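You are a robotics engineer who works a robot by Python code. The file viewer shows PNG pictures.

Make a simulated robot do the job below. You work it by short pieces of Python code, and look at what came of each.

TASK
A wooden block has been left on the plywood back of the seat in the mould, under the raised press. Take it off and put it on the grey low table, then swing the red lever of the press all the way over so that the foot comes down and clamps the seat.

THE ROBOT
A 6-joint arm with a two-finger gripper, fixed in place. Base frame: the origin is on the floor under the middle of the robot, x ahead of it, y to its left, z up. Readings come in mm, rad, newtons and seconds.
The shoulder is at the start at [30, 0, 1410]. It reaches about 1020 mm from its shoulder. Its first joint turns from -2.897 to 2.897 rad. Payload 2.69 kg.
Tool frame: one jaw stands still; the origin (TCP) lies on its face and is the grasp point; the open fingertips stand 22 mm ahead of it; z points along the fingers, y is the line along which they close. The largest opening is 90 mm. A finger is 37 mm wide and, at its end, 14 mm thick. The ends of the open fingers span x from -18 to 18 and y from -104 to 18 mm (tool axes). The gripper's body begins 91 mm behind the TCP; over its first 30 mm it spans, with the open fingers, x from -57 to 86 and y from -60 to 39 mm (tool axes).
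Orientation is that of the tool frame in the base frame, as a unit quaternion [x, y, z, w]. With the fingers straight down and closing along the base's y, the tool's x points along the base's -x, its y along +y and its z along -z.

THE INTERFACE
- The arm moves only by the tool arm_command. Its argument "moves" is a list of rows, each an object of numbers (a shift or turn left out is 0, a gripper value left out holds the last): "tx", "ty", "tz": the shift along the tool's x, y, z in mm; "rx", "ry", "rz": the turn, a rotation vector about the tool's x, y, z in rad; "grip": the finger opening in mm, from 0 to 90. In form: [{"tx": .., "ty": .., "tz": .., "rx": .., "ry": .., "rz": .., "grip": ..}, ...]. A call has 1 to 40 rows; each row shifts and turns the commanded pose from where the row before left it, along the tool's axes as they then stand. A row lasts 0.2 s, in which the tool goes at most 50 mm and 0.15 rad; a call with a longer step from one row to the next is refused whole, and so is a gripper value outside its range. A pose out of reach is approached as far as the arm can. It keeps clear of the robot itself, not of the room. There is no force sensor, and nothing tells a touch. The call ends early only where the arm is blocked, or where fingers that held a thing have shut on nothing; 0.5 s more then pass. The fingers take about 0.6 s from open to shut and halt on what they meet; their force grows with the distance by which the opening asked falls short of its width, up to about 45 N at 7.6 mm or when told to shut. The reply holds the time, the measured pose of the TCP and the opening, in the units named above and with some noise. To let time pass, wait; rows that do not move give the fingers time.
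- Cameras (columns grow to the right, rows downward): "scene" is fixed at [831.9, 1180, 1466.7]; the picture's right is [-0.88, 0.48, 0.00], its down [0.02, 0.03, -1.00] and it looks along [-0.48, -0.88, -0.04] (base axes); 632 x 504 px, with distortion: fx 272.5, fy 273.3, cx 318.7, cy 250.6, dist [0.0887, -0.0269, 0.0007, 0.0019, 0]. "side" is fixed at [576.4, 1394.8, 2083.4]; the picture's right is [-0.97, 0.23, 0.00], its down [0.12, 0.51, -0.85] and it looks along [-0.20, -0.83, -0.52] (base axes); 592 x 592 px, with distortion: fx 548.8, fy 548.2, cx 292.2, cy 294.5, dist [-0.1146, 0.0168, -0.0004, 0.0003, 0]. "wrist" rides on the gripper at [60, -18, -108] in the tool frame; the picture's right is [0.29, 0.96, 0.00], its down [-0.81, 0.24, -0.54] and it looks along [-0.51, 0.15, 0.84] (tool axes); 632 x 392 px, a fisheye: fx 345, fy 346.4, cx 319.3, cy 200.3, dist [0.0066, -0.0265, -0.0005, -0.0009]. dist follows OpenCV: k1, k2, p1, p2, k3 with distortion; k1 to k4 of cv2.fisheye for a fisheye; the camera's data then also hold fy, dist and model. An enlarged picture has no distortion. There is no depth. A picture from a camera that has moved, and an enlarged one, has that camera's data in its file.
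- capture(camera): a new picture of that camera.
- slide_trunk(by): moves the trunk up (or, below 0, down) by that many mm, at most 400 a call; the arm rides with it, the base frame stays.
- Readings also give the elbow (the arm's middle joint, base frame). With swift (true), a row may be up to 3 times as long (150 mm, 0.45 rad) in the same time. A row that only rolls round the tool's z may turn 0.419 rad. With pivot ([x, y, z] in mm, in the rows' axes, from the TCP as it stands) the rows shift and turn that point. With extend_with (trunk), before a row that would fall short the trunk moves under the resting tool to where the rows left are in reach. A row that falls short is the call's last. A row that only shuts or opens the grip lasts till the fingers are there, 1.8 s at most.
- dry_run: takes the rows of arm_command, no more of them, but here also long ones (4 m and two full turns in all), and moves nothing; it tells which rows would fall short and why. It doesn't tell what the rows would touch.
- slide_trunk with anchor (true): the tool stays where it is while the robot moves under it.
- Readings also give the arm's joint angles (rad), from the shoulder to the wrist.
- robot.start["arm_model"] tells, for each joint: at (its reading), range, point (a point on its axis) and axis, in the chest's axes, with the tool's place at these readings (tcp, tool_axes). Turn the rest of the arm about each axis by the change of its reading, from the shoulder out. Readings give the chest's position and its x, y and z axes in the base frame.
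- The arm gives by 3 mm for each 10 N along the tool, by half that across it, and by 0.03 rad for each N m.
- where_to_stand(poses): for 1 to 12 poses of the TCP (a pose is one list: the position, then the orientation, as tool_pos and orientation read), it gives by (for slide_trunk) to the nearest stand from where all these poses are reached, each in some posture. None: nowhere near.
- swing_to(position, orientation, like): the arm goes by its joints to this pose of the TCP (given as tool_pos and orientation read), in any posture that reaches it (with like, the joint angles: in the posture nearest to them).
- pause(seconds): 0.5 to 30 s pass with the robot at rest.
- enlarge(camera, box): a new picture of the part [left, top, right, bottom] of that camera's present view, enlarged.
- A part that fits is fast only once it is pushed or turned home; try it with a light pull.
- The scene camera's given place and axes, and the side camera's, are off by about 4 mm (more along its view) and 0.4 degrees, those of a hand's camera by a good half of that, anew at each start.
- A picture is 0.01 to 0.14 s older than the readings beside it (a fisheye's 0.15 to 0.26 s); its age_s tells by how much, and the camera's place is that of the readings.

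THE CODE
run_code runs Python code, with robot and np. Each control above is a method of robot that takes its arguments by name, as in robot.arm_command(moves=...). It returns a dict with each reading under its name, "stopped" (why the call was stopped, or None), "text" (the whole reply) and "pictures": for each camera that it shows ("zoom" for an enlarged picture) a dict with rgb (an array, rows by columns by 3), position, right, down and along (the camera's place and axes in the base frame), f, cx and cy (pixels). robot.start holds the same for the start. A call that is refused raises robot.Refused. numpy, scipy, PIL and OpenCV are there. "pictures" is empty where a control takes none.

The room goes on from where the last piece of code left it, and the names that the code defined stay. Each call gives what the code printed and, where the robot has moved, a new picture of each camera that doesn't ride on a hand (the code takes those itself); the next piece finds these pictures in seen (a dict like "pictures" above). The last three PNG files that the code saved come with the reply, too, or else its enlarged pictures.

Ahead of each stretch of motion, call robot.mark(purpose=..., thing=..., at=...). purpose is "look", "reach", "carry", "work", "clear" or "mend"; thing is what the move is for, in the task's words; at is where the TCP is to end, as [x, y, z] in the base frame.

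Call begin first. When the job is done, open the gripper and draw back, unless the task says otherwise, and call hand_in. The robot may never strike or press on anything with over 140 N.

Request:
begin()

```text
The code runs in /workdir/runs/start0.
clock: 0.0
tool_pos: [153.0, 335.5, 1772.9]
orientation: [0.0, 1.0, -0.001, -0.001]
gripper_width: 90.3
joint angles: [-1.222, -0.016, 0.0, 1.147, 0.0, 2.011, 1.222]
elbow: [42.4, 32.7, 1815.2]
trunk travel left (down, up): [-479.0, 61.0]
chest position: [1.2, 2.6, 1409.8]
chest axes: [[1.0, -0.0002, -0.0008], [0.0002, 1.0, -0.001], [0.0008, 0.001, 1.0]]
at 0 s; pictures: scene, side
```

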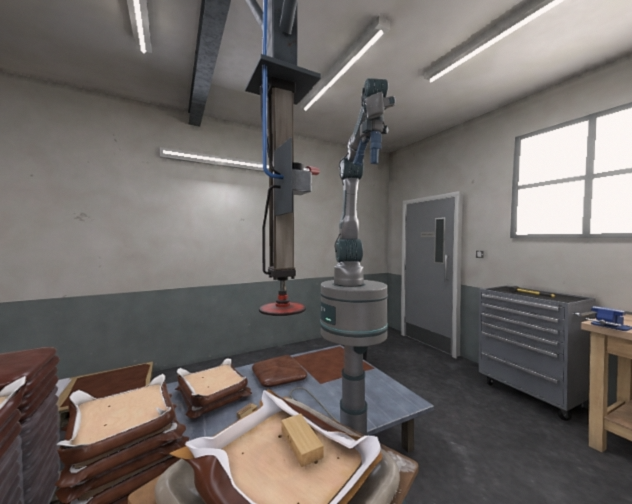

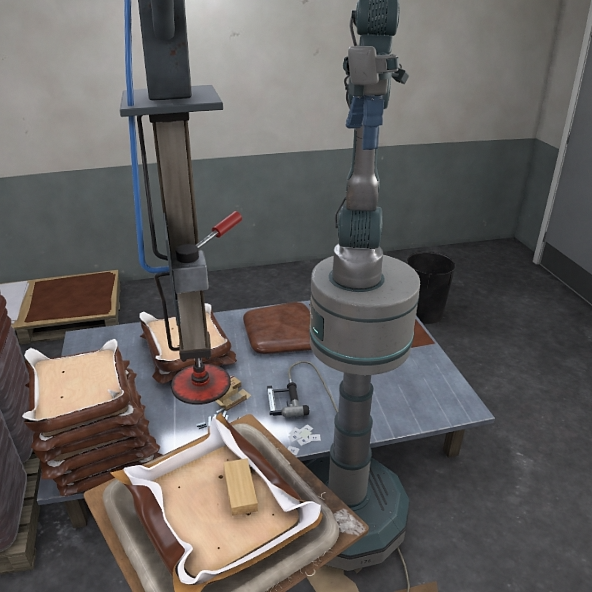

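```python
import json
print({k:(v if k not in('pictures',) else None) for k,v in robot.start.items()})
for c,p in robot.start['pictures'].items():
    print(c,{k:v for k,v in p.items() if k!='rgb'})
from PIL import Image
def save(p,name):
    Image.fromarray(np.asarray(p['rgb']).astype(np.uint8)).save(name)
def zoom(cam,box,name):
    r=robot.enlarge(camera=cam,box=box)
    p=r['pictures']['zoom']; save(p,name); print(name,p['rgb'].shape,{k:v for k,v in p.items() if k!='rgb'}); return p
zs_b=zoom('side',[190,435,290,535],'zs_b.png')
zc_b=zoom('scene',[255,390,355,490],'zc_b.png')
zs_l=zoom('side',[155,195,255,295],'zs_l.png')
```

```text
{'stopped': None, 'text': 'clock: 0.0\ntool_pos: [153.0, 335.5, 1772.9]\norientation: [0.0, 1.0, -0.001, -0.001]\ngripper_width: 90.3\njoint angles: [-1.222, -0.016, 0.0, 1.147, 0.0, 2.011, 1.222]\nelbow: [42.4, 32.7, 1815.2]\ntrunk travel left (down, up): [-479.0, 61.0]\nchest position: [1.2, 2.6, 1409.8]\nchest axes: [[1.0, -0.0002, -0.0008], [0.0002, 1.0, -0.001], [0.0008, 0.001, 1.0]]', 'clock': 0.0, 'tool_pos': [153.0, 335.5, 1772.9], 'orientation': [0.0, 1.0, -0.001, -0.001], 'gripper_width': 90.3, 'joint angles': [-1.222, -0.016, 0.0, 1.147, 0.0, 2.011, 1.222], 'elbow': [42.4, 32.7, 1815.2], 'trunk travel left (down, up)': [-479.0, 61.0], 'chest position': [1.2, 2.6, 1409.8], 'chest axes': [[1.0, -0.0002, -0.0008], [0.0002, 1.0, -0.001], [0.0008, 0.001, 1.0]], 'pictures': None, 'arm_model': {'at': [-1.22121, -0.01571, 0.0, 1.1472, -0.00017, 2.00992, 1.22156], 'range': [[-2.86234, 2.86234], [-1.46608, 2.05949], [0.0, 0.0], [0.03491, 2.56563], [-2.86234, 2.86234], [-2.00713, 2.00713], [-3.00197, 3.00197]], 'point': [[29.1, -1.3, -172.5], [28.9, -1.5, 0.7], [28.2, -3.4, 122.3], [40.0, 29.3, 406.9], [71.3, 115.3, 493.7], [150.1, 331.6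, 602.3], [150.2, 331.7, 532.3]], 'axis': [[0.0008, 0.001, -1.0], [-0.9395, 0.3424, -0.0004], [0.0, 0.0, 0.0], [-0.9395, 0.3424, -0.0004], [0.3096, 0.8499, 0.4264], [-0.9395, 0.3425, -0.0005], [0.0009, 0.0011, -1.0]], 'slides': [False, False, False, False, False, False, False], 'tcp': [150.3, 331.9, 364.3], 'tool_axes': [[-1.0, 0.0003, -0.0009], [0.0003, 1.0, 0.0011], [0.0009, 0.0011, -1.0]]}}
scene {'position': array([ 831.9, 1180. , 1466.7]), 'right': array([-0.8794,  0.4761,  0.    ]), 'down': array([ 0.0182,  0.0335, -0.9993]), 'along': array([-0.4758, -0.8788, -0.0381]), 'f': 272.5, 'cx': 318.7, 'cy': 250.6, 'fy': 273.3, 'dist': array([ 0.0887, -0.0269,  0.0007,  0.0019,  0.    ]), 'model': 'radial', 'age_s': 0.09}
wrist {'position': array([  92.3,  316.8, 1880.8]), 'right': array([-0.2877,  0.9577, -0.0017]), 'down': array([0.8084, 0.2438, 0.5357]), 'along': array([ 0.5135,  0.1527, -0.8444]), 'f': 345.0, 'cx': 319.3, 'cy': 200.3, 'fy': 346.4, 'dist': array([ 0.0066, -0.0265, -0.0005, -0.0009]), 'model': 'fisheye', 'age_s': 0.218}
side {'position': array([ 576.4, 1394.8, 2083.4]), 'right': array([-0.9724,  0.2333,  0.    ]), 'down': array([ 0.1218,  0.508 , -0.8527]), 'along': array([-0.1989, -0.8292, -0.5224]), 'f': 548.8, 'cx': 292.2, 'cy': 294.5, 'fy': 548.2, 'dist': array([-0.1146,  0.0168, -0.0004,  0.0003,  0.    ]), 'model': 'radial', 'age_s': 0.105}
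zs_b.png (592, 592, 3) {'position': array([ 576.4, 1394.8, 2083.4]), 'right': array([-0.9724,  0.2333,  0.    ]), 'down': array([ 0.1218,  0.508 , -0.8527]), 'along': array([-0.1989, -0.8292, -0.5224]), 'f': 3073.2, 'cx': 596.3, 'cy': -793.9, 'age_s': 0.089}
zc_b.png (504, 632, 3) {'position': array([ 831.9, 1180. , 1466.7]), 'right': array([-0.8794,  0.4761,  0.    ]), 'down': array([ 0.0182,  0.0335, -0.9993]), 'along': array([-0.4758, -0.8788, -0.0381]), 'f': 1500.2, 'cx': 390.2, 'cy': -746.8, 'age_s': 0.073}
zs_l.png (592, 592, 3) {'position': array([ 576.4, 1394.8, 2083.4]), 'right': array([-0.9724,  0.2333,  0.    ]), 'down': array([ 0.1218,  0.508 , -0.8527]), 'along': array([-0.1989, -0.8292, -0.5224]), 'f': 3198.4, 'cx': 808.6, 'cy': 587.8, 'age_s': 0.089}
at 0 s; pictures: zs_b.png, zc_b.png, zs_l.png
```

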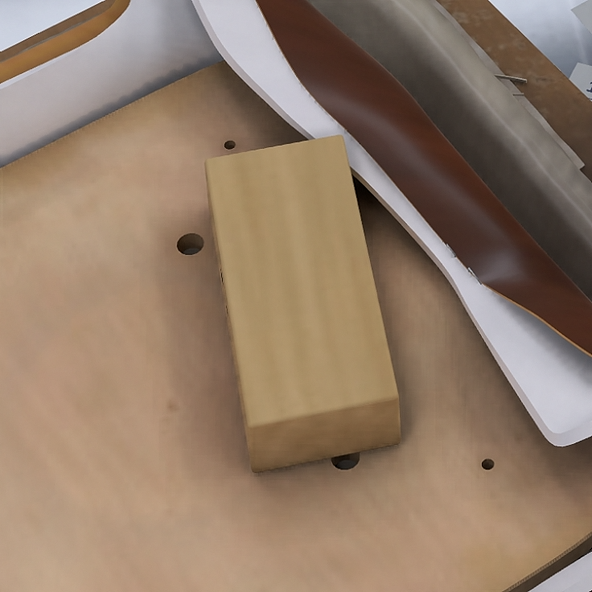

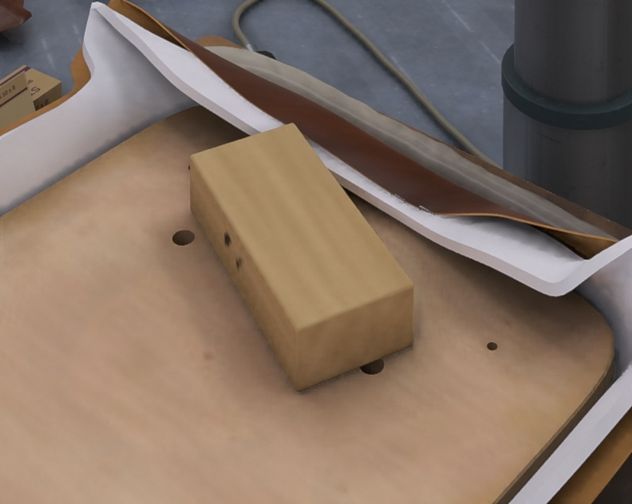

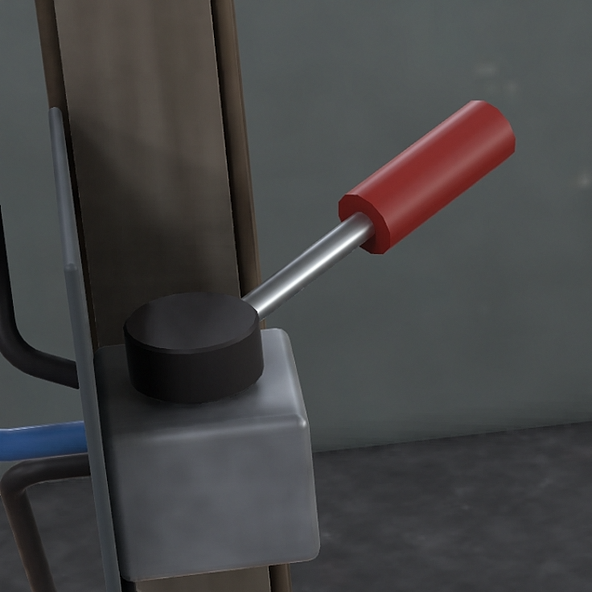

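```python
zc_l=zoom('scene',[262,140,342,210],'zc_l.png')
zc_p=zoom('scene',[200,130,400,330],'zc_p.png')
w0=robot.capture(camera='wrist')['pictures']['wrist']; save(w0,'w0.png')
```

```text
zc_l.png (504, 632, 3) {'position': array([ 831.9, 1180. , 1466.7]), 'right': array([-0.8794,  0.4761,  0.    ]), 'down': array([ 0.0182,  0.0335, -0.9993]), 'along': array([-0.4758, -0.8788, -0.0381]), 'f': 2004.1, 'cx': 438.3, 'cy': 800.6, 'age_s': 0.073}
zc_p.png (504, 632, 3) {'position': array([ 831.9, 1180. , 1466.7]), 'right': array([-0.8794,  0.4761,  0.    ]), 'down': array([ 0.0182,  0.0335, -0.9993]), 'along': array([-0.4758, -0.8788, -0.0381]), 'f': 697.7, 'cx': 362.8, 'cy': 303.1, 'age_s': 0.073}
at 0 s; pictures: zc_l.png, zc_p.png, w0.png
```

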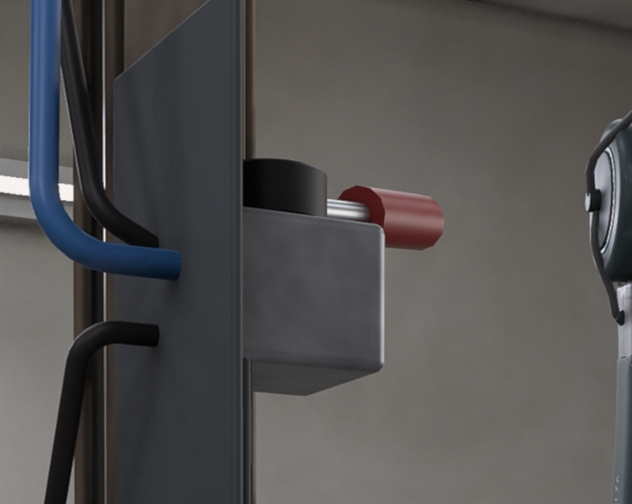

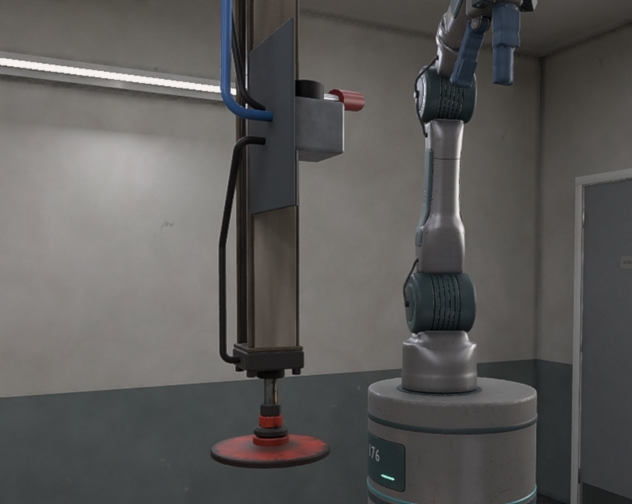

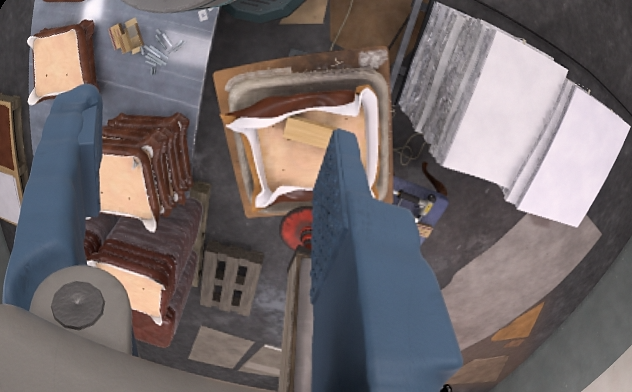

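```python
zs_t=zoom('side',[200,260,510,500],'zs_t.png')
zc_t=zoom('scene',[220,320,450,470],'zc_t.png')
zs_p=zoom('side',[80,310,380,592],'zs_p.png')
```

```text
zs_t.png (592, 592, 3) {'position': array([ 576.4, 1394.8, 2083.4]), 'right': array([-0.9724,  0.2333,  0.    ]), 'down': array([ 0.1218,  0.508 , -0.8527]), 'along': array([-0.1989, -0.8292, -0.5224]), 'f': 1016.2, 'cx': 174.1, 'cy': 131.0, 'age_s': 0.089}
zc_t.png (504, 632, 3) {'position': array([ 831.9, 1180. , 1466.7]), 'right': array([-0.8794,  0.4761,  0.    ]), 'down': array([ 0.0182,  0.0335, -0.9993]), 'along': array([-0.4758, -0.8788, -0.0381]), 'f': 764.5, 'cx': 272.9, 'cy': -136.2, 'age_s': 0.073}
zs_p.png (592, 592, 3) {'position': array([ 576.4, 1394.8, 2083.4]), 'right': array([-0.9724,  0.2333,  0.    ]), 'down': array([ 0.1218,  0.508 , -0.8527]), 'along': array([-0.1989, -0.8292, -0.5224]), 'f': 1030.1, 'cx': 420.7, 'cy': -14.0, 'age_s': 0.089}
at 0 s; pictures: zs_t.png, zc_t.png, zs_p.png
```

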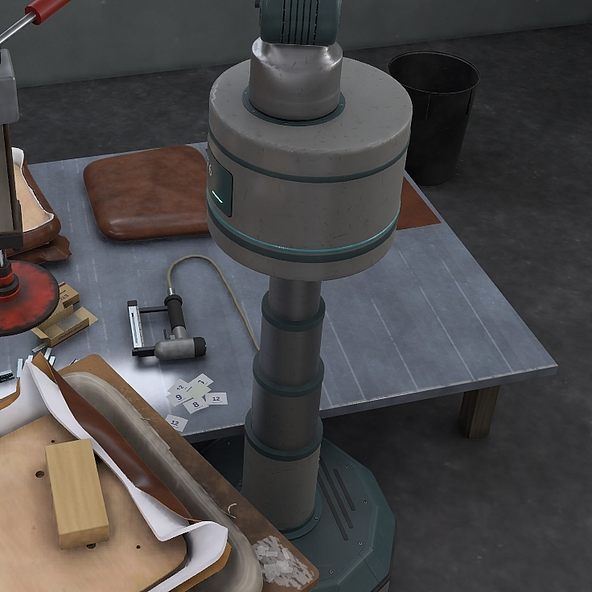

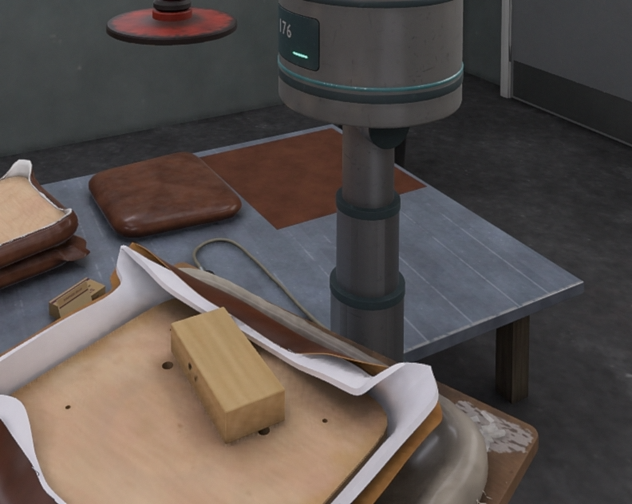

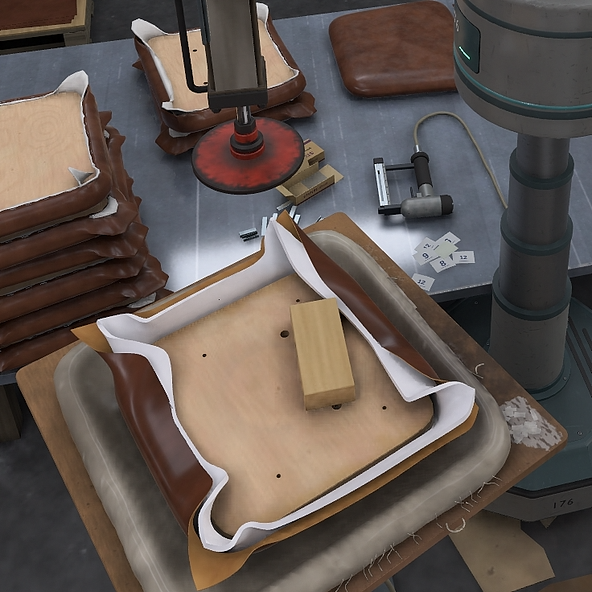

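```python
import cv2
np.set_printoptions(precision=1,suppress=True)
def ray(p,u,v):
    fx=p['f'];fy=p.get('fy',fx)
    K=np.array([[fx,0,p['cx']],[0,fy,p['cy']],[0,0,1.]])
    pt=np.array([[[u,v]]],float)
    if p.get('model')=='fisheye': x,y=cv2.fisheye.undistortPoints(pt,K,np.array(p['dist'],float))[0,0]
    elif p.get('model')=='radial': x,y=cv2.undistortPoints(pt,K,np.array(p['dist'],float))[0,0]
    else: x,y=(u-p['cx'])/fx,(v-p['cy'])/fy
    d=x*np.array(p['right'])+y*np.array(p['down'])+np.array(p['along'])
    return np.array(p['position'],float),d/np.linalg.norm(d)
def tri(*obs):
    A=np.zeros((3,3));b=np.zeros(3);rs=[ray(*o) for o in obs]
    for o,d in rs:
        M=np.eye(3)-np.outer(d,d);A+=M;b+=M@o
    X=np.linalg.solve(A,b)
    return X,[round(float(np.linalg.norm(np.cross(X-o,d))),1) for o,d in rs]
def onz(p,u,v,z):
    o,d=ray(p,u,v);return o+d*(z-o[2])/d[2]
def proj(p,X):
    X=np.atleast_2d(np.array(X,float))-p['position']
    c=np.stack([X@p['right'],X@p['down'],X@p['along']],1)
    fx=p['f'];fy=p.get('fy',fx)
    K=np.array([[fx,0,p['cx']],[0,fy,p['cy']],[0,0,1.]])
    if p.get('model')=='fisheye': return cv2.fisheye.projectPoints(c[:,None,:],np.zeros(3),np.zeros(3),K,np.array(p['dist'],float))[0][:,0]
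    return cv2.projectPoints(c,np.zeros(3),np.zeros(3),K,np.array(p.get('dist',np.zeros(5)),float))[0][:,0]
pairs={'A':((206,160),(190,156)),'B':((343,135),(294,123)),'C':((398,397),(413,285)),'D':((248,427),(297,330)),'Db':((253,473),(299,391)),'Cb':((400,443),(413,346)),'hole1':((190,244),(183,237)),'hole3':((488,464),(492,346))}
P={}
for k,(a,b) in pairs.items():
    P[k],e=tri((zs_b,*a),(zc_b,*b));print(k,P[k],e)
for a,b in ['AB','BC','CD','DA']: print(a,b,np.linalg.norm(P[a]-P[b]),np.degrees(np.arctan2(*(P[b]-P[a])[1::-1])))
print('hub top',tri((zs_l,192,322),(zc_l,283,165)))
print('handle start',tri((zs_l,364,223),(zc_l,360,212)))
print('handle end',tri((zs_l,492,127),(zc_l,424,222)))
print('box corner',tri((zs_l,304,421),(zc_l,383,227)))
print('box corner bottom',tri((zs_l,319,557),(zc_l,383,367)))
print('foot',tri((zs_p,248,152),(zc_p,270,448)))
print('table corner',tri((zs_t,557,367),(zc_t,583,283)))
print('table corner brown',tri((zs_t,442,222),(zc_t,426,186)))
```

```text
A [515.8 329.2 881.3] [5.1, 5.1]
B [447.2 331.7 883.2] [5.6, 5.6]
C [448.4 488.2 881.3] [5.6, 5.6]
D [517.2 487.7 881.2] [5.5, 5.5]
Db [516.9 488.9 849.6] [5.7, 5.7]
Cb [448.4 487.8 847.4] [5.9, 5.9]
hole1 [528.7 351.  848.5] [5.2, 5.2]
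hole3 [411.3 509.1 848.4] [5.9, 5.9]
A B 68.63466413125803 177.87550352036143
B C 156.49103031751753 89.5661122377116
C D 68.80157308617748 -0.40848084736117
D A 158.53356843974896 -90.51490408368875
hub top (array([ 552.1,  542.4, 1660.5]), [4.9, 4.9])
handle start (array([ 496.3,  490. , 1662.6]), [4.3, 4.3])
handle end (array([ 449.4,  451.8, 1673.1]), [5.2, 5.2])
box corner (array([ 524.8,  566. , 1637.1]), [4.0, 4.0])
box corner bottom (array([ 524.2,  564.8, 1590.1]), [4.0, 4.0])
foot (array([ 553. ,  434. , 1273.5]), [4.6, 4.6])
table corner (array([-690.4,  -64.7,  384. ]), [8.9, 8.9])
table corner brown (array([-683.3, -640.1,  387.6]), [8.1, 8.1])
at 0 s; pictures: none, as the robot has not moved
```

```python
zw_b=zoom('wrist',[260,90,380,170],'zw_b.png')
zs_g=zoom('side',[300,10,450,160],'zs_g.png')
zc_g=zoom('scene',[325,70,425,175],'zc_g.png')
```

```text
zw_b.png (632, 632, 3) {'position': array([  92.4,  316.8, 1880.8]), 'right': array([-0.3,  1. , -0. ]), 'down': array([0.8, 0.2, 0.5]), 'along': array([ 0.5,  0.2, -0.8]), 'f': 1737.8, 'cx': 311.9, 'cy': 681.1, 'age_s': 0.202}
zs_g.png (592, 592, 3) {'position': array([ 576.4, 1394.8, 2083.4]), 'right': array([-1. ,  0.2,  0. ]), 'down': array([ 0.1,  0.5, -0.9]), 'along': array([-0.2, -0.8, -0.5]), 'f': 2015.2, 'cx': -20.3, 'cy': 1089.8, 'age_s': 0.089}
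zc_g.png (504, 632, 3) {'position': array([ 831.9, 1180. , 1466.7]), 'right': array([-0.9,  0.5,  0. ]), 'down': array([ 0.,  0., -1.]), 'along': array([-0.5, -0.9, -0. ]), 'f': 1364.3, 'cx': 40.4, 'cy': 874.6, 'age_s': 0.073}
at 0 s; pictures: zw_b.png, zs_g.png, zc_g.png
```

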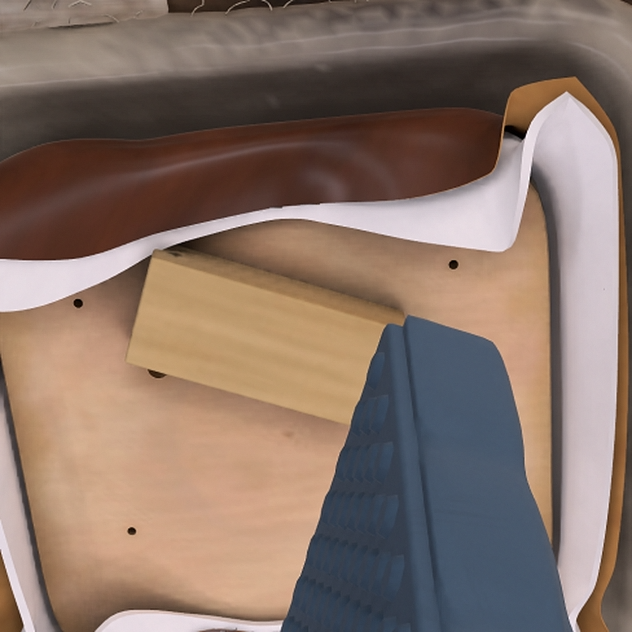

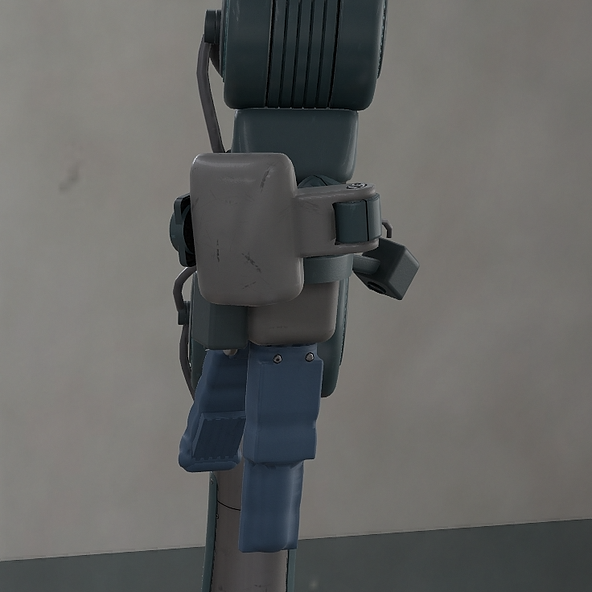

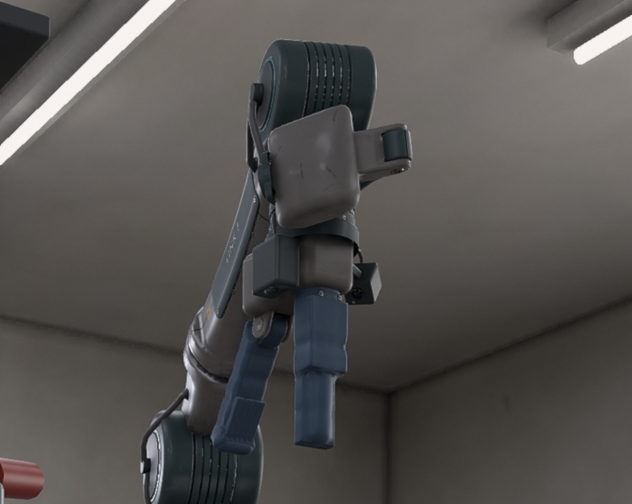

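```python
zw_t=zoom('wrist',[60,0,260,130],'zw_t.png')
zw_m=zoom('wrist',[200,30,420,260],'zw_m.png')
zs_c=zoom('side',[90,60,290,420],'zs_c.png')
```

```text
zw_t.png (632, 632, 3) {'position': array([  92.4,  316.8, 1880.8]), 'right': array([-0.3,  1. , -0. ]), 'down': array([0.8, 0.2, 0.5]), 'along': array([ 0.5,  0.2, -0.8]), 'f': 651.9, 'cx': 746.6, 'cy': 670.9, 'age_s': 0.202}
zw_m.png (632, 632, 3) {'position': array([  92.4,  316.8, 1880.8]), 'right': array([-0.3,  1. , -0. ]), 'down': array([0.8, 0.2, 0.5]), 'along': array([ 0.5,  0.2, -0.8]), 'f': 850.6, 'cx': 343.9, 'cy': 477.5, 'age_s': 0.202}
zs_c.png (592, 592, 3) {'position': array([ 576.4, 1394.8, 2083.4]), 'right': array([-1. ,  0.2,  0. ]), 'down': array([ 0.1,  0.5, -0.9]), 'along': array([-0.2, -0.8, -0.5]), 'f': 872.6, 'cx': 464.7, 'cy': 387.5, 'age_s': 0.089}
at 0 s; pictures: zw_t.png, zw_m.png, zs_c.png
```

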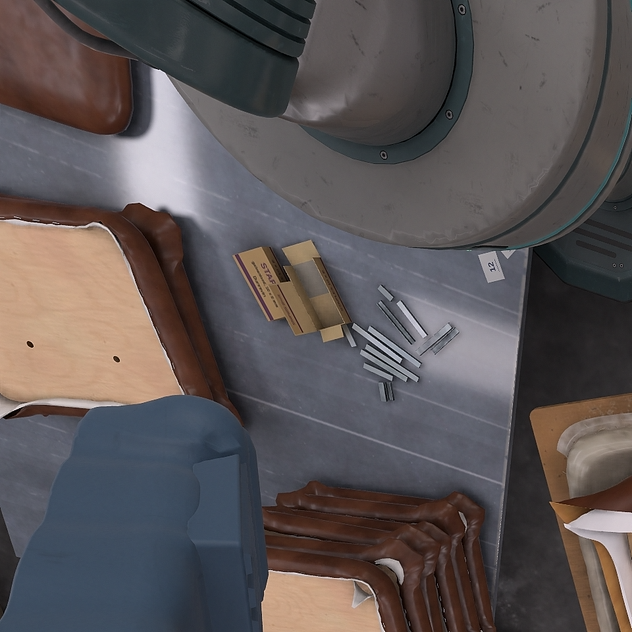

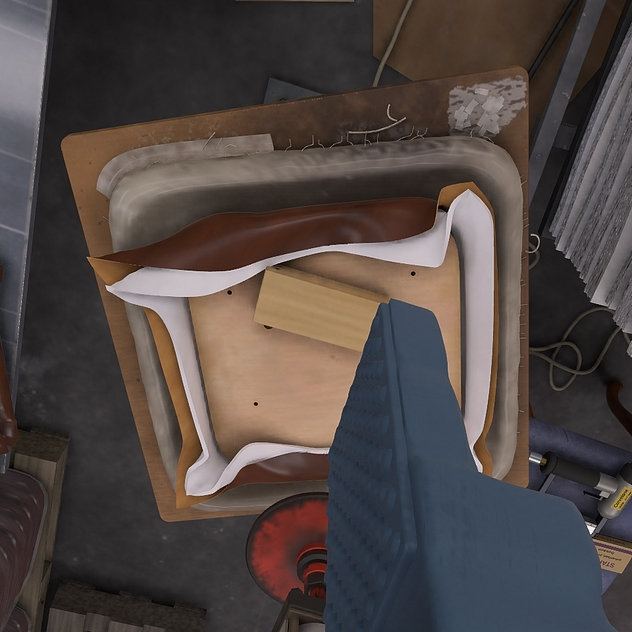

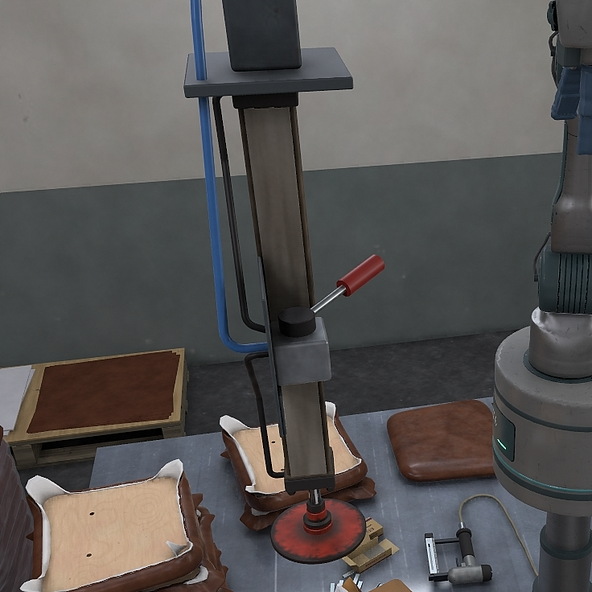

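```python
from scipy.spatial.transform import Rotation as Rot
from scipy.optimize import least_squares
def dark(p,u,v,r=8):
    im=p['rgb'].astype(float).mean(2);u=int(u);v=int(v)
    w=im[v-r:v+r+1,u-r:u+r+1];m=np.clip(np.median(w)*0.75-w,0,None)>0
    yy,xx=np.nonzero(m);return (p,u-r+xx.mean(),v-r+yy.mean())
def camname(p):
    if abs(p['position'][1]-1180)<1: return 'scene'
    if abs(p['position'][1]-1394.8)<1: return 'side'
    return 'wrist'
OBS={
'A':[(zs_b,206,160),(zc_b,190,156),(zw_b,127,361)],
'B':[(zs_b,343,135),(zc_b,294,123)],
'C':[(zs_b,398,397),(zc_b,413,285)],
'D':[(zs_b,248,427),(zc_b,297,330)],
'Db':[(zs_b,253,473),(zc_b,299,391)],
'Cb':[(zs_b,400,443),(zc_b,413,346)],
'h1':[(zs_b,190,244),(zc_b,183,237.5)],
'h3':[dark(zs_b,488,464,10),dark(zc_b,492,346),dark(zw_b,453,265)],
'h0':[dark(zs_b,230,145,9),dark(zw_b,78,303,7)],
'h4':[dark(zs_p,204,355,5),dark(zc_t,68,407,5),dark(zw_b,131,531)],
'tip':[(zs_p,285,209),(zc_t,133,242),(zw_m,87,258)],
'card':[(zs_t,176,423),(zw_t,492,267)],
'boxc':[(zs_l,304,421),(zc_l,383,227)],
'boxcb':[(zs_l,319,557),(zc_l,383,367)],
'hs':[(zs_l,364,223),(zc_l,360,212)],
'tc':[(zs_t,557,367),(zc_t,583,283)],
'tb':[(zs_t,442,222),(zc_t,426,186)],
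'ftip':[(zs_g,268,549),(zc_g,315,446)],
}
CN=['scene','side','wrist']
def corr(p,cp):
    n=camname(p);c=cp[CN.index(n)]
    Rm=np.stack([p['right'],p['down'],p['along']],1)
    R2=Rm@Rot.from_rotvec(c[3:]).as_matrix()
    q=dict(p);q['position']=np.array(p['position'])+Rm@c[:3];q['right'],q['down'],q['along']=R2.T
    return q
def BA(OBS,prior={}):
    keys=list(OBS);X0=np.array([tri(*OBS[k])[0] for k in keys])
    def f(x):
        cp=x[:18].reshape(3,6);X=x[18:].reshape(-1,3);r=[]
        for k,Xk in zip(keys,X):
            for p,u,v in OBS[k]:
                r+=list((proj(corr(p,cp),Xk)[0]-[u,v])/(0.6 if k[0]=='h' and k!='hs' else 3 if k=='ftip' else 1.5))
            if k in prior: r+=list((Xk-prior[k][0])/prior[k][1])
        for i,s in enumerate([1,1,.55]):
            r+=list(cp[i,:3]/(np.array([2.5,2.5,4])*s))+list(cp[i,3:]/(np.radians(.28)*s))
        return np.array(r)
    s=least_squares(f,np.r_[np.zeros(18),X0.ravel()],x_scale='jac')
    cov=np.linalg.inv(s.jac.T@s.jac);sd=np.sqrt(np.diag(cov))[18:].reshape(-1,3)
    cp=s.x[:18].reshape(3,6);X=s.x[18:].reshape(-1,3)
    print('cost',s.cost);print(cp[:,:3],np.round(np.degrees(cp[:,3:]),2).tolist())
    for k,a,b in zip(keys,X,sd): print(k,a,b)
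    return cp,dict(zip(keys,X))
cp,P=BA(OBS,{'ftip':(np.array([153,335.5+10,1751.]),np.array([2,5,2.]))})
```

```text
cost 90.30077284541427
[[-1.6  1.3  5.4]
 [ 5.3  2.5 -2.1]
 [-0.4  1.7 -2.7]] [[-0.17, -0.43, 0.01], [-0.09, -0.1, 0.04], [-0.06, -0.02, 0.5]]
A [517.4 323.8 872.7] [2.5 2.9 4. ]
B [448.6 325.5 874.2] [2.5 3.7 4.5]
C [449.2 483.  872.7] [2.4 3.1 4.2]
D [518.6 483.7 873.7] [2.5 3.1 4.2]
Db [518.2 484.6 841.6] [2.5 3.2 4.4]
Cb [449.1 482.2 838.2] [2.5 3.2 4.4]
h1 [530.7 346.1 840.1] [2.5 3.1 4.2]
h3 [412.  503.5 839.5] [2.4 2.5 3.9]
h0 [502.7 285.8 837.5] [2.5 2.9 4.2]
h4 [648.9 354.6 838.6] [2.7 2.9 4.2]
tip [497.6 111.2 865.6] [2.9 3.8 4.8]
card [ 231.2 -145.2  362.3] [ 3.9  7.  11.4]
boxc [ 524.9  559.6 1631.5] [1.8 2.5 1.7]
boxcb [ 524.4  558.9 1584.5] [1.8 2.5 1.7]
hs [ 496.2  482.2 1657. ] [1.8 2.8 1.7]
tc [-707.9  -91.5  355. ] [14.  14.1 15.2]
tb [-701.2 -680.2  354.7] [17.5 25.1 19.4]
ftip [ 153.7  345.2 1749.2] [1.7 3.6 1.7]
at 0 s; pictures: none, as the robot has not moved
```

```python
for k in OBS:
    print(k,[ (proj(corr(p,cp),P[k])[0]-[u,v]).round(1).tolist() for p,u,v in OBS[k]])
zs_k=zoom('side',[225,365,335,475],'zs_k.png')
zw_k=zoom('wrist',[130,0,230,80],'zw_k.png')
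```

```text
A [[0.4, -0.3], [0.8, 0.7], [-0.7, 1.0]]
B [[-0.1, -0.1], [0.1, 0.1]]
C [[-0.1, -0.1], [0.2, 0.1]]
D [[0.1, 0.1], [-0.1, -0.1]]
Db [[0.4, 0.4], [-0.6, -0.3]]
Cb [[0.3, 0.4], [-0.5, -0.3]]
h1 [[-0.1, -0.1], [0.2, 0.1]]
h3 [[-0.1, 0.3], [-0.3, -0.3], [0.2, -0.3]]
h0 [[0.7, 0.3], [-0.6, 0.7]]
h4 [[0.3, -0.5], [-0.0, 0.3], [0.0, 0.1]]
tip [[0.9, -0.3], [-0.1, 0.4], [-0.2, 0.5]]
card [[-13.0, -3.9], [8.0, -8.8]]
boxc [[-0.0, -0.0], [0.0, 0.0]]
boxcb [[-0.6, -0.3], [0.6, 0.3]]
hs [[0.2, 0.1], [-0.2, -0.1]]
tc [[-0.0, -0.0], [0.0, 0.0]]
tb [[-0.3, -0.3], [0.4, 0.3]]
ftip [[1.5, -1.2], [-0.8, -1.3]]
zs_k.png (592, 592, 3) {'position': array([ 576.4, 1394.8, 2083.4]), 'right': array([-1. ,  0.2,  0. ]), 'down': array([ 0.1,  0.5, -0.9]), 'along': array([-0.2, -0.8, -0.5]), 'f': 2883.3, 'cx': 361.1, 'cy': -371.8, 'age_s': 0.089}
zw_k.png (632, 632, 3) {'position': array([  92.4,  316.8, 1880.8]), 'right': array([-0.3,  1. , -0. ]), 'down': array([0.8, 0.2, 0.5]), 'along': array([ 0.5,  0.2, -0.8]), 'f': 1447.9, 'cx': 1031.6, 'cy': 1127.7, 'age_s': 0.202}
at 0 s; pictures: zs_k.png, zw_k.png
```

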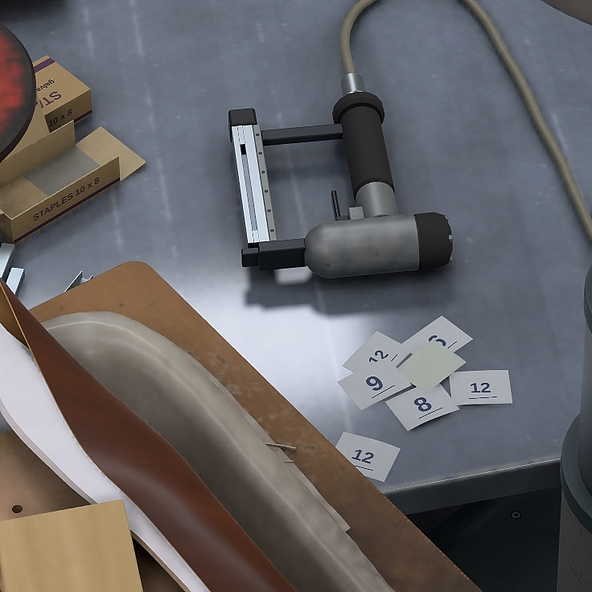

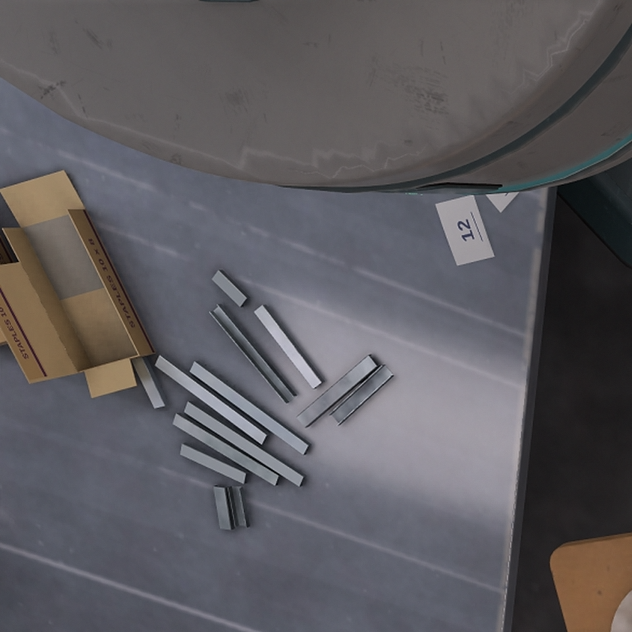

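```python
del OBS['card']
OBS['flap']=[(zs_k,147,162),(zw_k,66,171)]
OBS['sbox']=[(zs_k,117,157),(zw_k,84,209)]
cp,P=BA(OBS,{'ftip':(np.array([153,335.5+10,1751.]),np.array([2,5,2.]))})
def topmap(p,z,xr,yr,s,name,grid=100):
    xs=np.arange(xr[0],xr[1],s);ys=np.arange(yr[1],yr[0],-s)
    XX,YY=np.meshgrid(xs,ys);uv=proj(p,np.stack([XX.ravel(),YY.ravel(),np.full(XX.size,z)],1)).astype(np.float32)
    im=cv2.remap(np.ascontiguousarray(p['rgb']).astype(np.uint8),uv[:,0].reshape(XX.shape),uv[:,1].reshape(XX.shape),cv2.INTER_CUBIC)
    ov=im.copy()
    for x in np.arange(np.ceil(xr[0]/grid)*grid,xr[1],grid):
        c=int((x-xr[0])/s);cv2.line(ov,(c,0),(c,len(ys)),(255,255,0),1)
    for y in np.arange(np.ceil(yr[0]/grid)*grid,yr[1],grid):
        c=int((yr[1]-y)/s);cv2.line(ov,(0,c),(len(xs),c),(255,255,0),1)
    im=cv2.addWeighted(im,.7,ov,.3,0)
    for x in np.arange(np.ceil(xr[0]/grid)*grid,xr[1],grid): cv2.putText(im,str(int(x)),(int((x-xr[0])/s),12),0,.4,(255,255,0))
    for y in np.arange(np.ceil(yr[0]/grid)*grid,yr[1],grid): cv2.putText(im,str(int(y)),(0,int((yr[1]-y)/s)),0,.4,(255,255,0))
    Image.fromarray(im).save(name)
S0=robot.start['pictures']
topmap(corr(S0['side'],cp),365,(-800,1100),(-1100,200),2,'m1.png')
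topmap(corr(zw_t,cp),365,(0,1000),(-900,100),1.5,'m2.png')
topmap(corr(zw_m,cp),880,(150,900),(50,800),1,'m3.png',50)
```

```text
cost 15.278442120602604
[[-3.2  1.   5.7]
 [ 1.4  0.4 -2.8]
 [ 0.7  0.  -1.2]] [[-0.1, -0.25, -0.16], [-0.11, 0.14, -0.02], [-0.04, 0.11, -0.05]]
A [514.8 325.5 875.1] [2.5 2.8 4. ]
B [445.6 325.9 875.6] [2.5 3.7 4.5]
C [446.6 483.3 874.1] [2.4 3.1 4.2]
D [516.  483.7 874.8] [2.4 3.1 4.2]
Db [515.6 484.7 842.7] [2.5 3.2 4.4]
Cb [446.4 482.5 839.6] [2.5 3.1 4.4]
h1 [527.6 346.3 841.2] [2.5 3.1 4.2]
h3 [409.1 503.5 840.5] [2.3 2.5 3.8]
h0 [500.  287.7 840.9] [2.5 2.9 4.2]
h4 [645.9 357.1 841.4] [2.7 2.8 4.1]
tip [495.8 114.4 869.5] [2.8 3.8 4.8]
boxc [ 524.7  558.8 1632.8] [1.8 2.5 1.7]
boxcb [ 524.1  558.1 1585.7] [1.8 2.5 1.7]
hs [ 495.9  481.5 1658.3] [1.8 2.7 1.7]
tc [-712.6  -86.3  360.8] [14.  14.  15.2]
tb [-706.7 -673.2  360.9] [17.6 25.  19.3]
ftip [ 153.4  345.6 1750.7] [1.7 3.6 1.7]
flap [ 309.1 -498.6  363.8] [ 3.7  9.  10.9]
sbox [ 333.9 -471.7  395.2] [ 3.6  8.6 10.4]
at 0 s; pictures: m1.png, m2.png, m3.png
```

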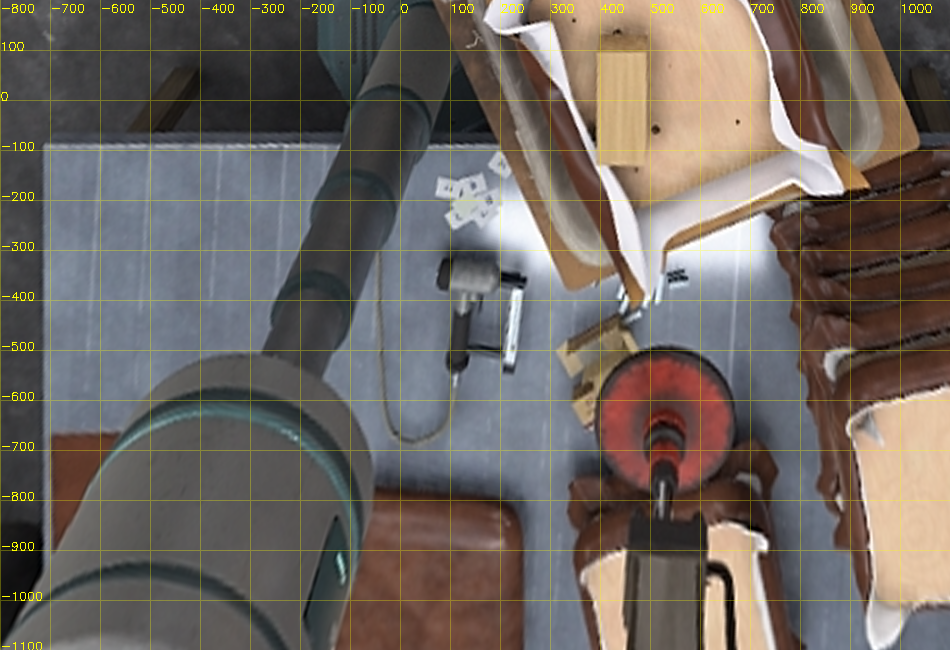

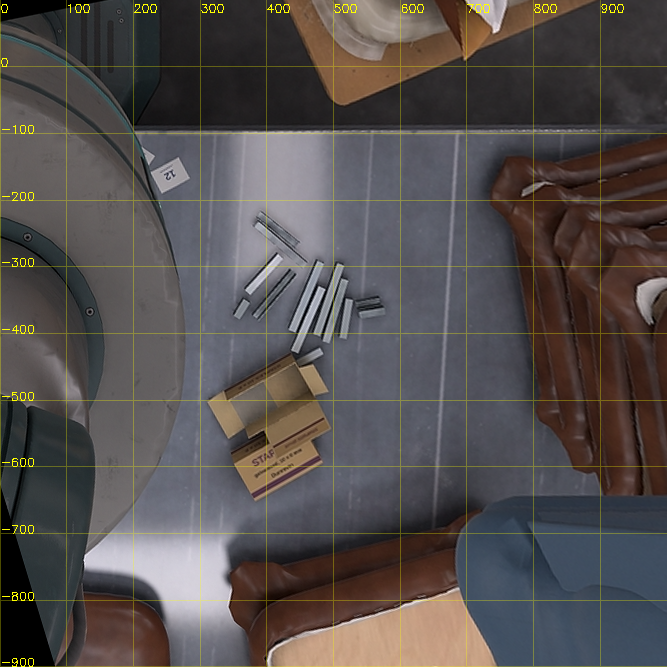

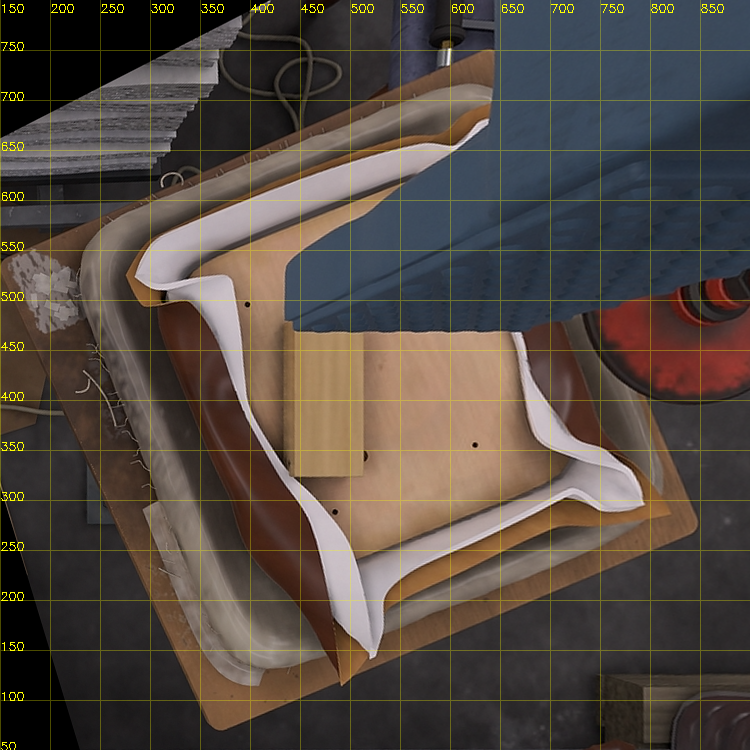

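```python
def T(*obs): return tri(*[(corr(p,cp),u,v) for p,u,v in obs])
F,_=T((zs_p,248,152),(zc_p,270,448));print('foot',F,_)
print('foot edges',onz(corr(zs_p,cp),191,156,F[2]-3),onz(corr(zs_p,cp),304,149,F[2]-3))
print('hub',T((zs_l,192,322),(zc_l,283,165)))
print('leather',T((zs_b,465,268),(zc_b,412,203),(zw_b,300,206)))
from scipy.interpolate import CubicSpline, PchipInterpolator
from scipy.spatial.transform import Slerp, RotationSpline
def Rdown(yaw): return Rot.from_euler('z',yaw,degrees=True)*Rot.from_quat([0,1,0,0])
CMD={'p':np.array(robot.start['tool_pos']),'R':Rot.from_quat([0,1,0,0])}
def rows_from(poses,grips=None,p0=None,R0=None):
    p=CMD['p'] if p0 is None else p0;R=CMD['R'] if R0 is None else R0;rows=[]
    for i,(q,Q) in enumerate(poses):
        t=R.inv().apply(q-p);w=(R.inv()*Q).as_rotvec()
        row=dict(zip(['tx','ty','tz','rx','ry','rz'],map(float,np.r_[t,w])))
        if grips is not None and grips[i] is not None: row['grip']=float(grips[i])
        rows.append(row);p,R=q,Q
    return rows
def path(wps,step=40,astep=.12,p0=None,R0=None,ramp=2):
    ps=np.array([CMD['p'] if p0 is None else p0]+[np.array(w[0],float) for w in wps]);Rs=Rot.concatenate([CMD['R'] if R0 is None else R0]+[w[1] for w in wps])
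    d=[max(np.linalg.norm(ps[i+1]-ps[i])/step,(Rs[i].inv()*Rs[i+1]).magnitude()/astep,1e-3) for i in range(len(wps))]
    s=np.r_[0,np.cumsum(d)];fp=PchipInterpolator(s,ps);fr=Slerp(s,Rs)
    n=max(int(np.ceil(s[-1]+ramp)),2)
    w=np.minimum(1,np.minimum(np.arange(1,n+1),np.arange(n,0,-1))/(ramp+1));u=np.clip(np.cumsum(w)/w.sum()*s[-1],0,s[-1])
    return [(fp(x),fr(x)) for x in u]
def go(poses,grips=None,**kw):
    r=robot.arm_command(moves=rows_from(poses,grips),**kw)
    CMD['p'],CMD['R']=poses[-1];print(r['text']);print('stopped',r['stopped'],'cmd',CMD['p']);return r
p1=CMD['p']-[0,0,400]
pp=path([((395,372,985),Rdown(90)),((441,404,925),Rdown(90)),((441,404,868),Rdown(90))],p0=p1)
print(robot.where_to_stand(poses=[[441,404,868,*Rdown(90).as_quat()],[580,-180,388,*Rdown(10).as_quat()]])['text'])
print(robot.dry_run(moves=rows_from(pp))['text'])
```

```text
foot [ 552.9  429.6 1268.6] [0.1, 0.1]
foot edges [ 619.7  417.5 1265.6] [ 486.6  436.4 1265.6]
hub (array([ 552.2,  534.9, 1656.3]), [1.2, 1.2])
leather (array([399.3, 401.1, 853.2]), [1.0, 2.3, 1.4])
by: -400.0
every row is in reach
at 0 s; pictures: scene, side
```

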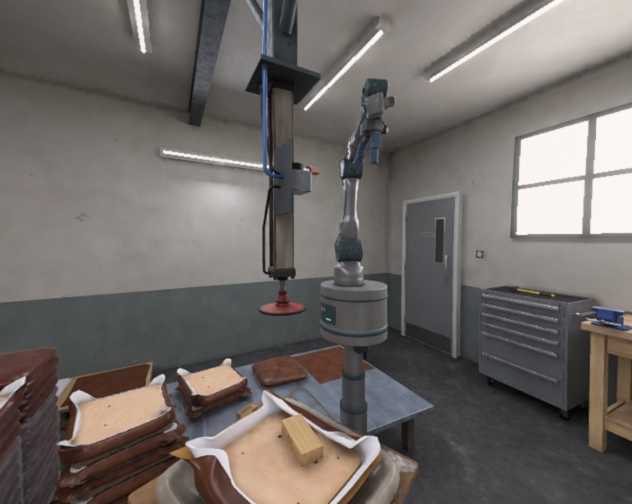

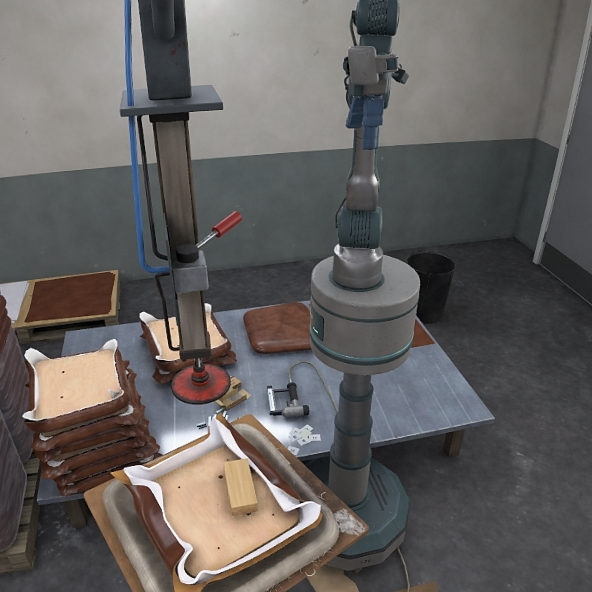

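```python
robot.mark(purpose='reach',thing='wooden block',at=[442,404,868])
r=robot.slide_trunk(by=-400);print(r['text'])
CMD['p']=CMD['p']-[0,0,400]
w1=robot.capture(camera='wrist')['pictures']['wrist'];save(w1,'w1.png')
zw1_t=robot.enlarge(camera='wrist',box=[0,0,200,130])['pictures']['zoom']
assert np.linalg.norm(np.array(r['tool_pos'])-CMD['p'])<6
r=go(path([((415,390,955),Rdown(90))],step=44))
w2=robot.capture(camera='wrist')['pictures']['wrist'];save(w2,'w2.png')
zc2=zoom('scene',[250,280,410,480],'zc2.png')
```

```text
clock: 5.4
tool_pos: [153.7, 334.9, 1373.2]
orientation: [0.0, 1.0, -0.001, -0.001]
gripper_width: 90.3
joint angles: [-1.22, -0.014, 0.0, 1.145, 0.0, 2.011, 1.222]
elbow: [42.4, 32.7, 1417.1]
trunk travel left (down, up): [-79.0, 461.0]
chest position: [1.4, 0.5, 1010.7]
chest axes: [[1.0, 0.0, -0.0008], [0.0, 1.0, -0.0011], [0.0008, 0.0011, 1.0]]
clock: 9.8
tool_pos: [413.0, 387.5, 956.1]
orientation: [0.709, -0.705, -0.001, 0.003]
gripper_width: 90.3
joint angles: [-0.792, 0.431, 0.0, 1.703, 0.002, 1.007, -0.782]
elbow: [172.9, 147.6, 1360.9]
joints allow a turn about the tool's z of: [3.665, -2.094]
trunk travel left (down, up): [-79.0, 461.0]
chest position: [2.1, 1.9, 1011.7]
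chest axes: [[1.0, 0.0, -0.002], [0.0, 1.0, -0.0016], [0.002, 0.0016, 1.0]]
stopped None cmd [415. 390. 955.]
zc2.png (504, 632, 3) {'position': array([ 831.9, 1180. , 1466.7]), 'right': array([-0.9,  0.5,  0. ]), 'down': array([ 0.,  0., -1.]), 'along': array([-0.5, -0.9, -0. ]), 'f': 726.0, 'cx': 286.9, 'cy': -77.3, 'age_s': 0.057}
at 10 s; pictures: scene, side, w1.png, w2.png, zc2.png
```

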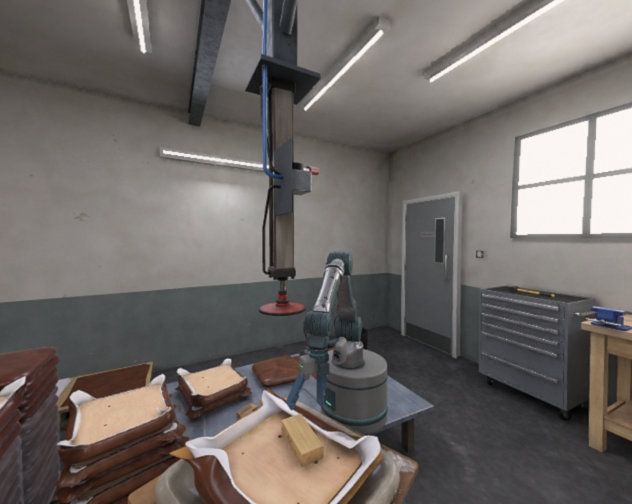

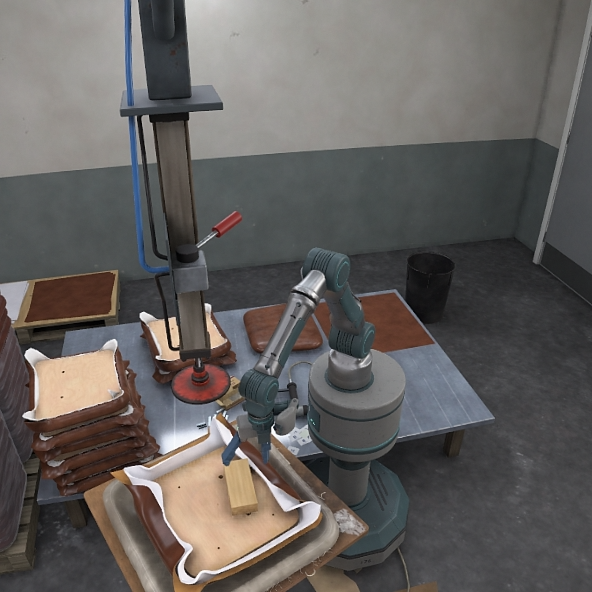

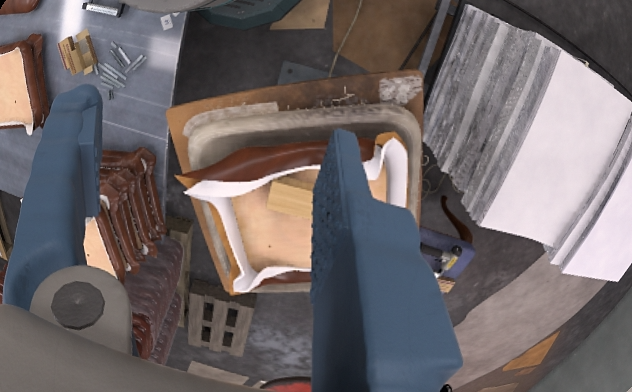

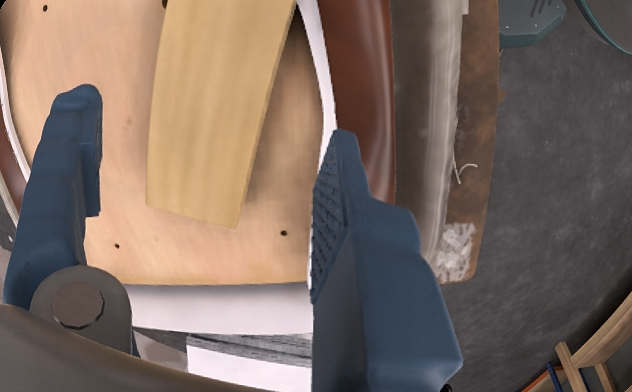

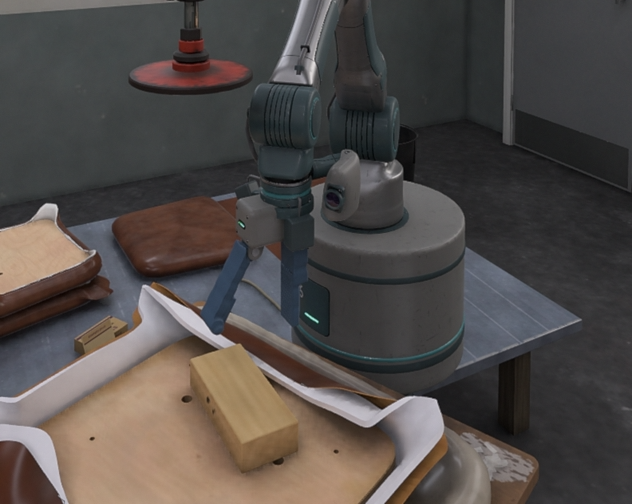

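```python
zw2=zoom('wrist',[100,120,320,270],'zw2.png')
zs2=zoom('side',[205,385,305,485],'zs2.png')
zc2b=zoom('scene',[270,340,350,420],'zc2b.png')
for k in ['C','D','h3','h4','h1']: print(k,proj(corr(w2,cp),P[k]),proj(corr(zw2,cp),P[k]))
```

```text
zw2.png (632, 632, 3) {'position': array([ 430.6,  328.3, 1064. ]), 'right': array([-1. , -0.3,  0. ]), 'down': array([-0.2,  0.8,  0.5]), 'along': array([-0.2,  0.5, -0.8]), 'f': 832.1, 'cx': 630.0, 'cy': 331.6, 'age_s': 0.219}
zs2.png (592, 592, 3) {'position': array([ 576.4, 1394.8, 2083.4]), 'right': array([-1. ,  0.2,  0. ]), 'down': array([ 0.1,  0.5, -0.9]), 'along': array([-0.2, -0.8, -0.5]), 'f': 3149.3, 'cx': 513.3, 'cy': -521.8, 'age_s': 0.072}
zc2b.png (504, 632, 3) {'position': array([ 831.9, 1180. , 1466.7]), 'right': array([-0.9,  0.5,  0. ]), 'down': array([ 0.,  0., -1.]), 'along': array([-0.5, -0.9, -0. ]), 'f': 1811.3, 'cx': 373.5, 'cy': -585.8, 'age_s': 0.057}
C [[230.7 228.5]] [[411. 401.]]
D [[140.5 205.3]] [[155.3 344.9]]
h3 [[279.4 233.6]] [[533.  412.2]]
h4 [[41.2  8.8]] [[-435.4 -399. ]]
h1 [[165.5   2.5]] [[ 174.2 -252.4]]
at 10 s; pictures: zw2.png, zs2.png, zc2b.png
```

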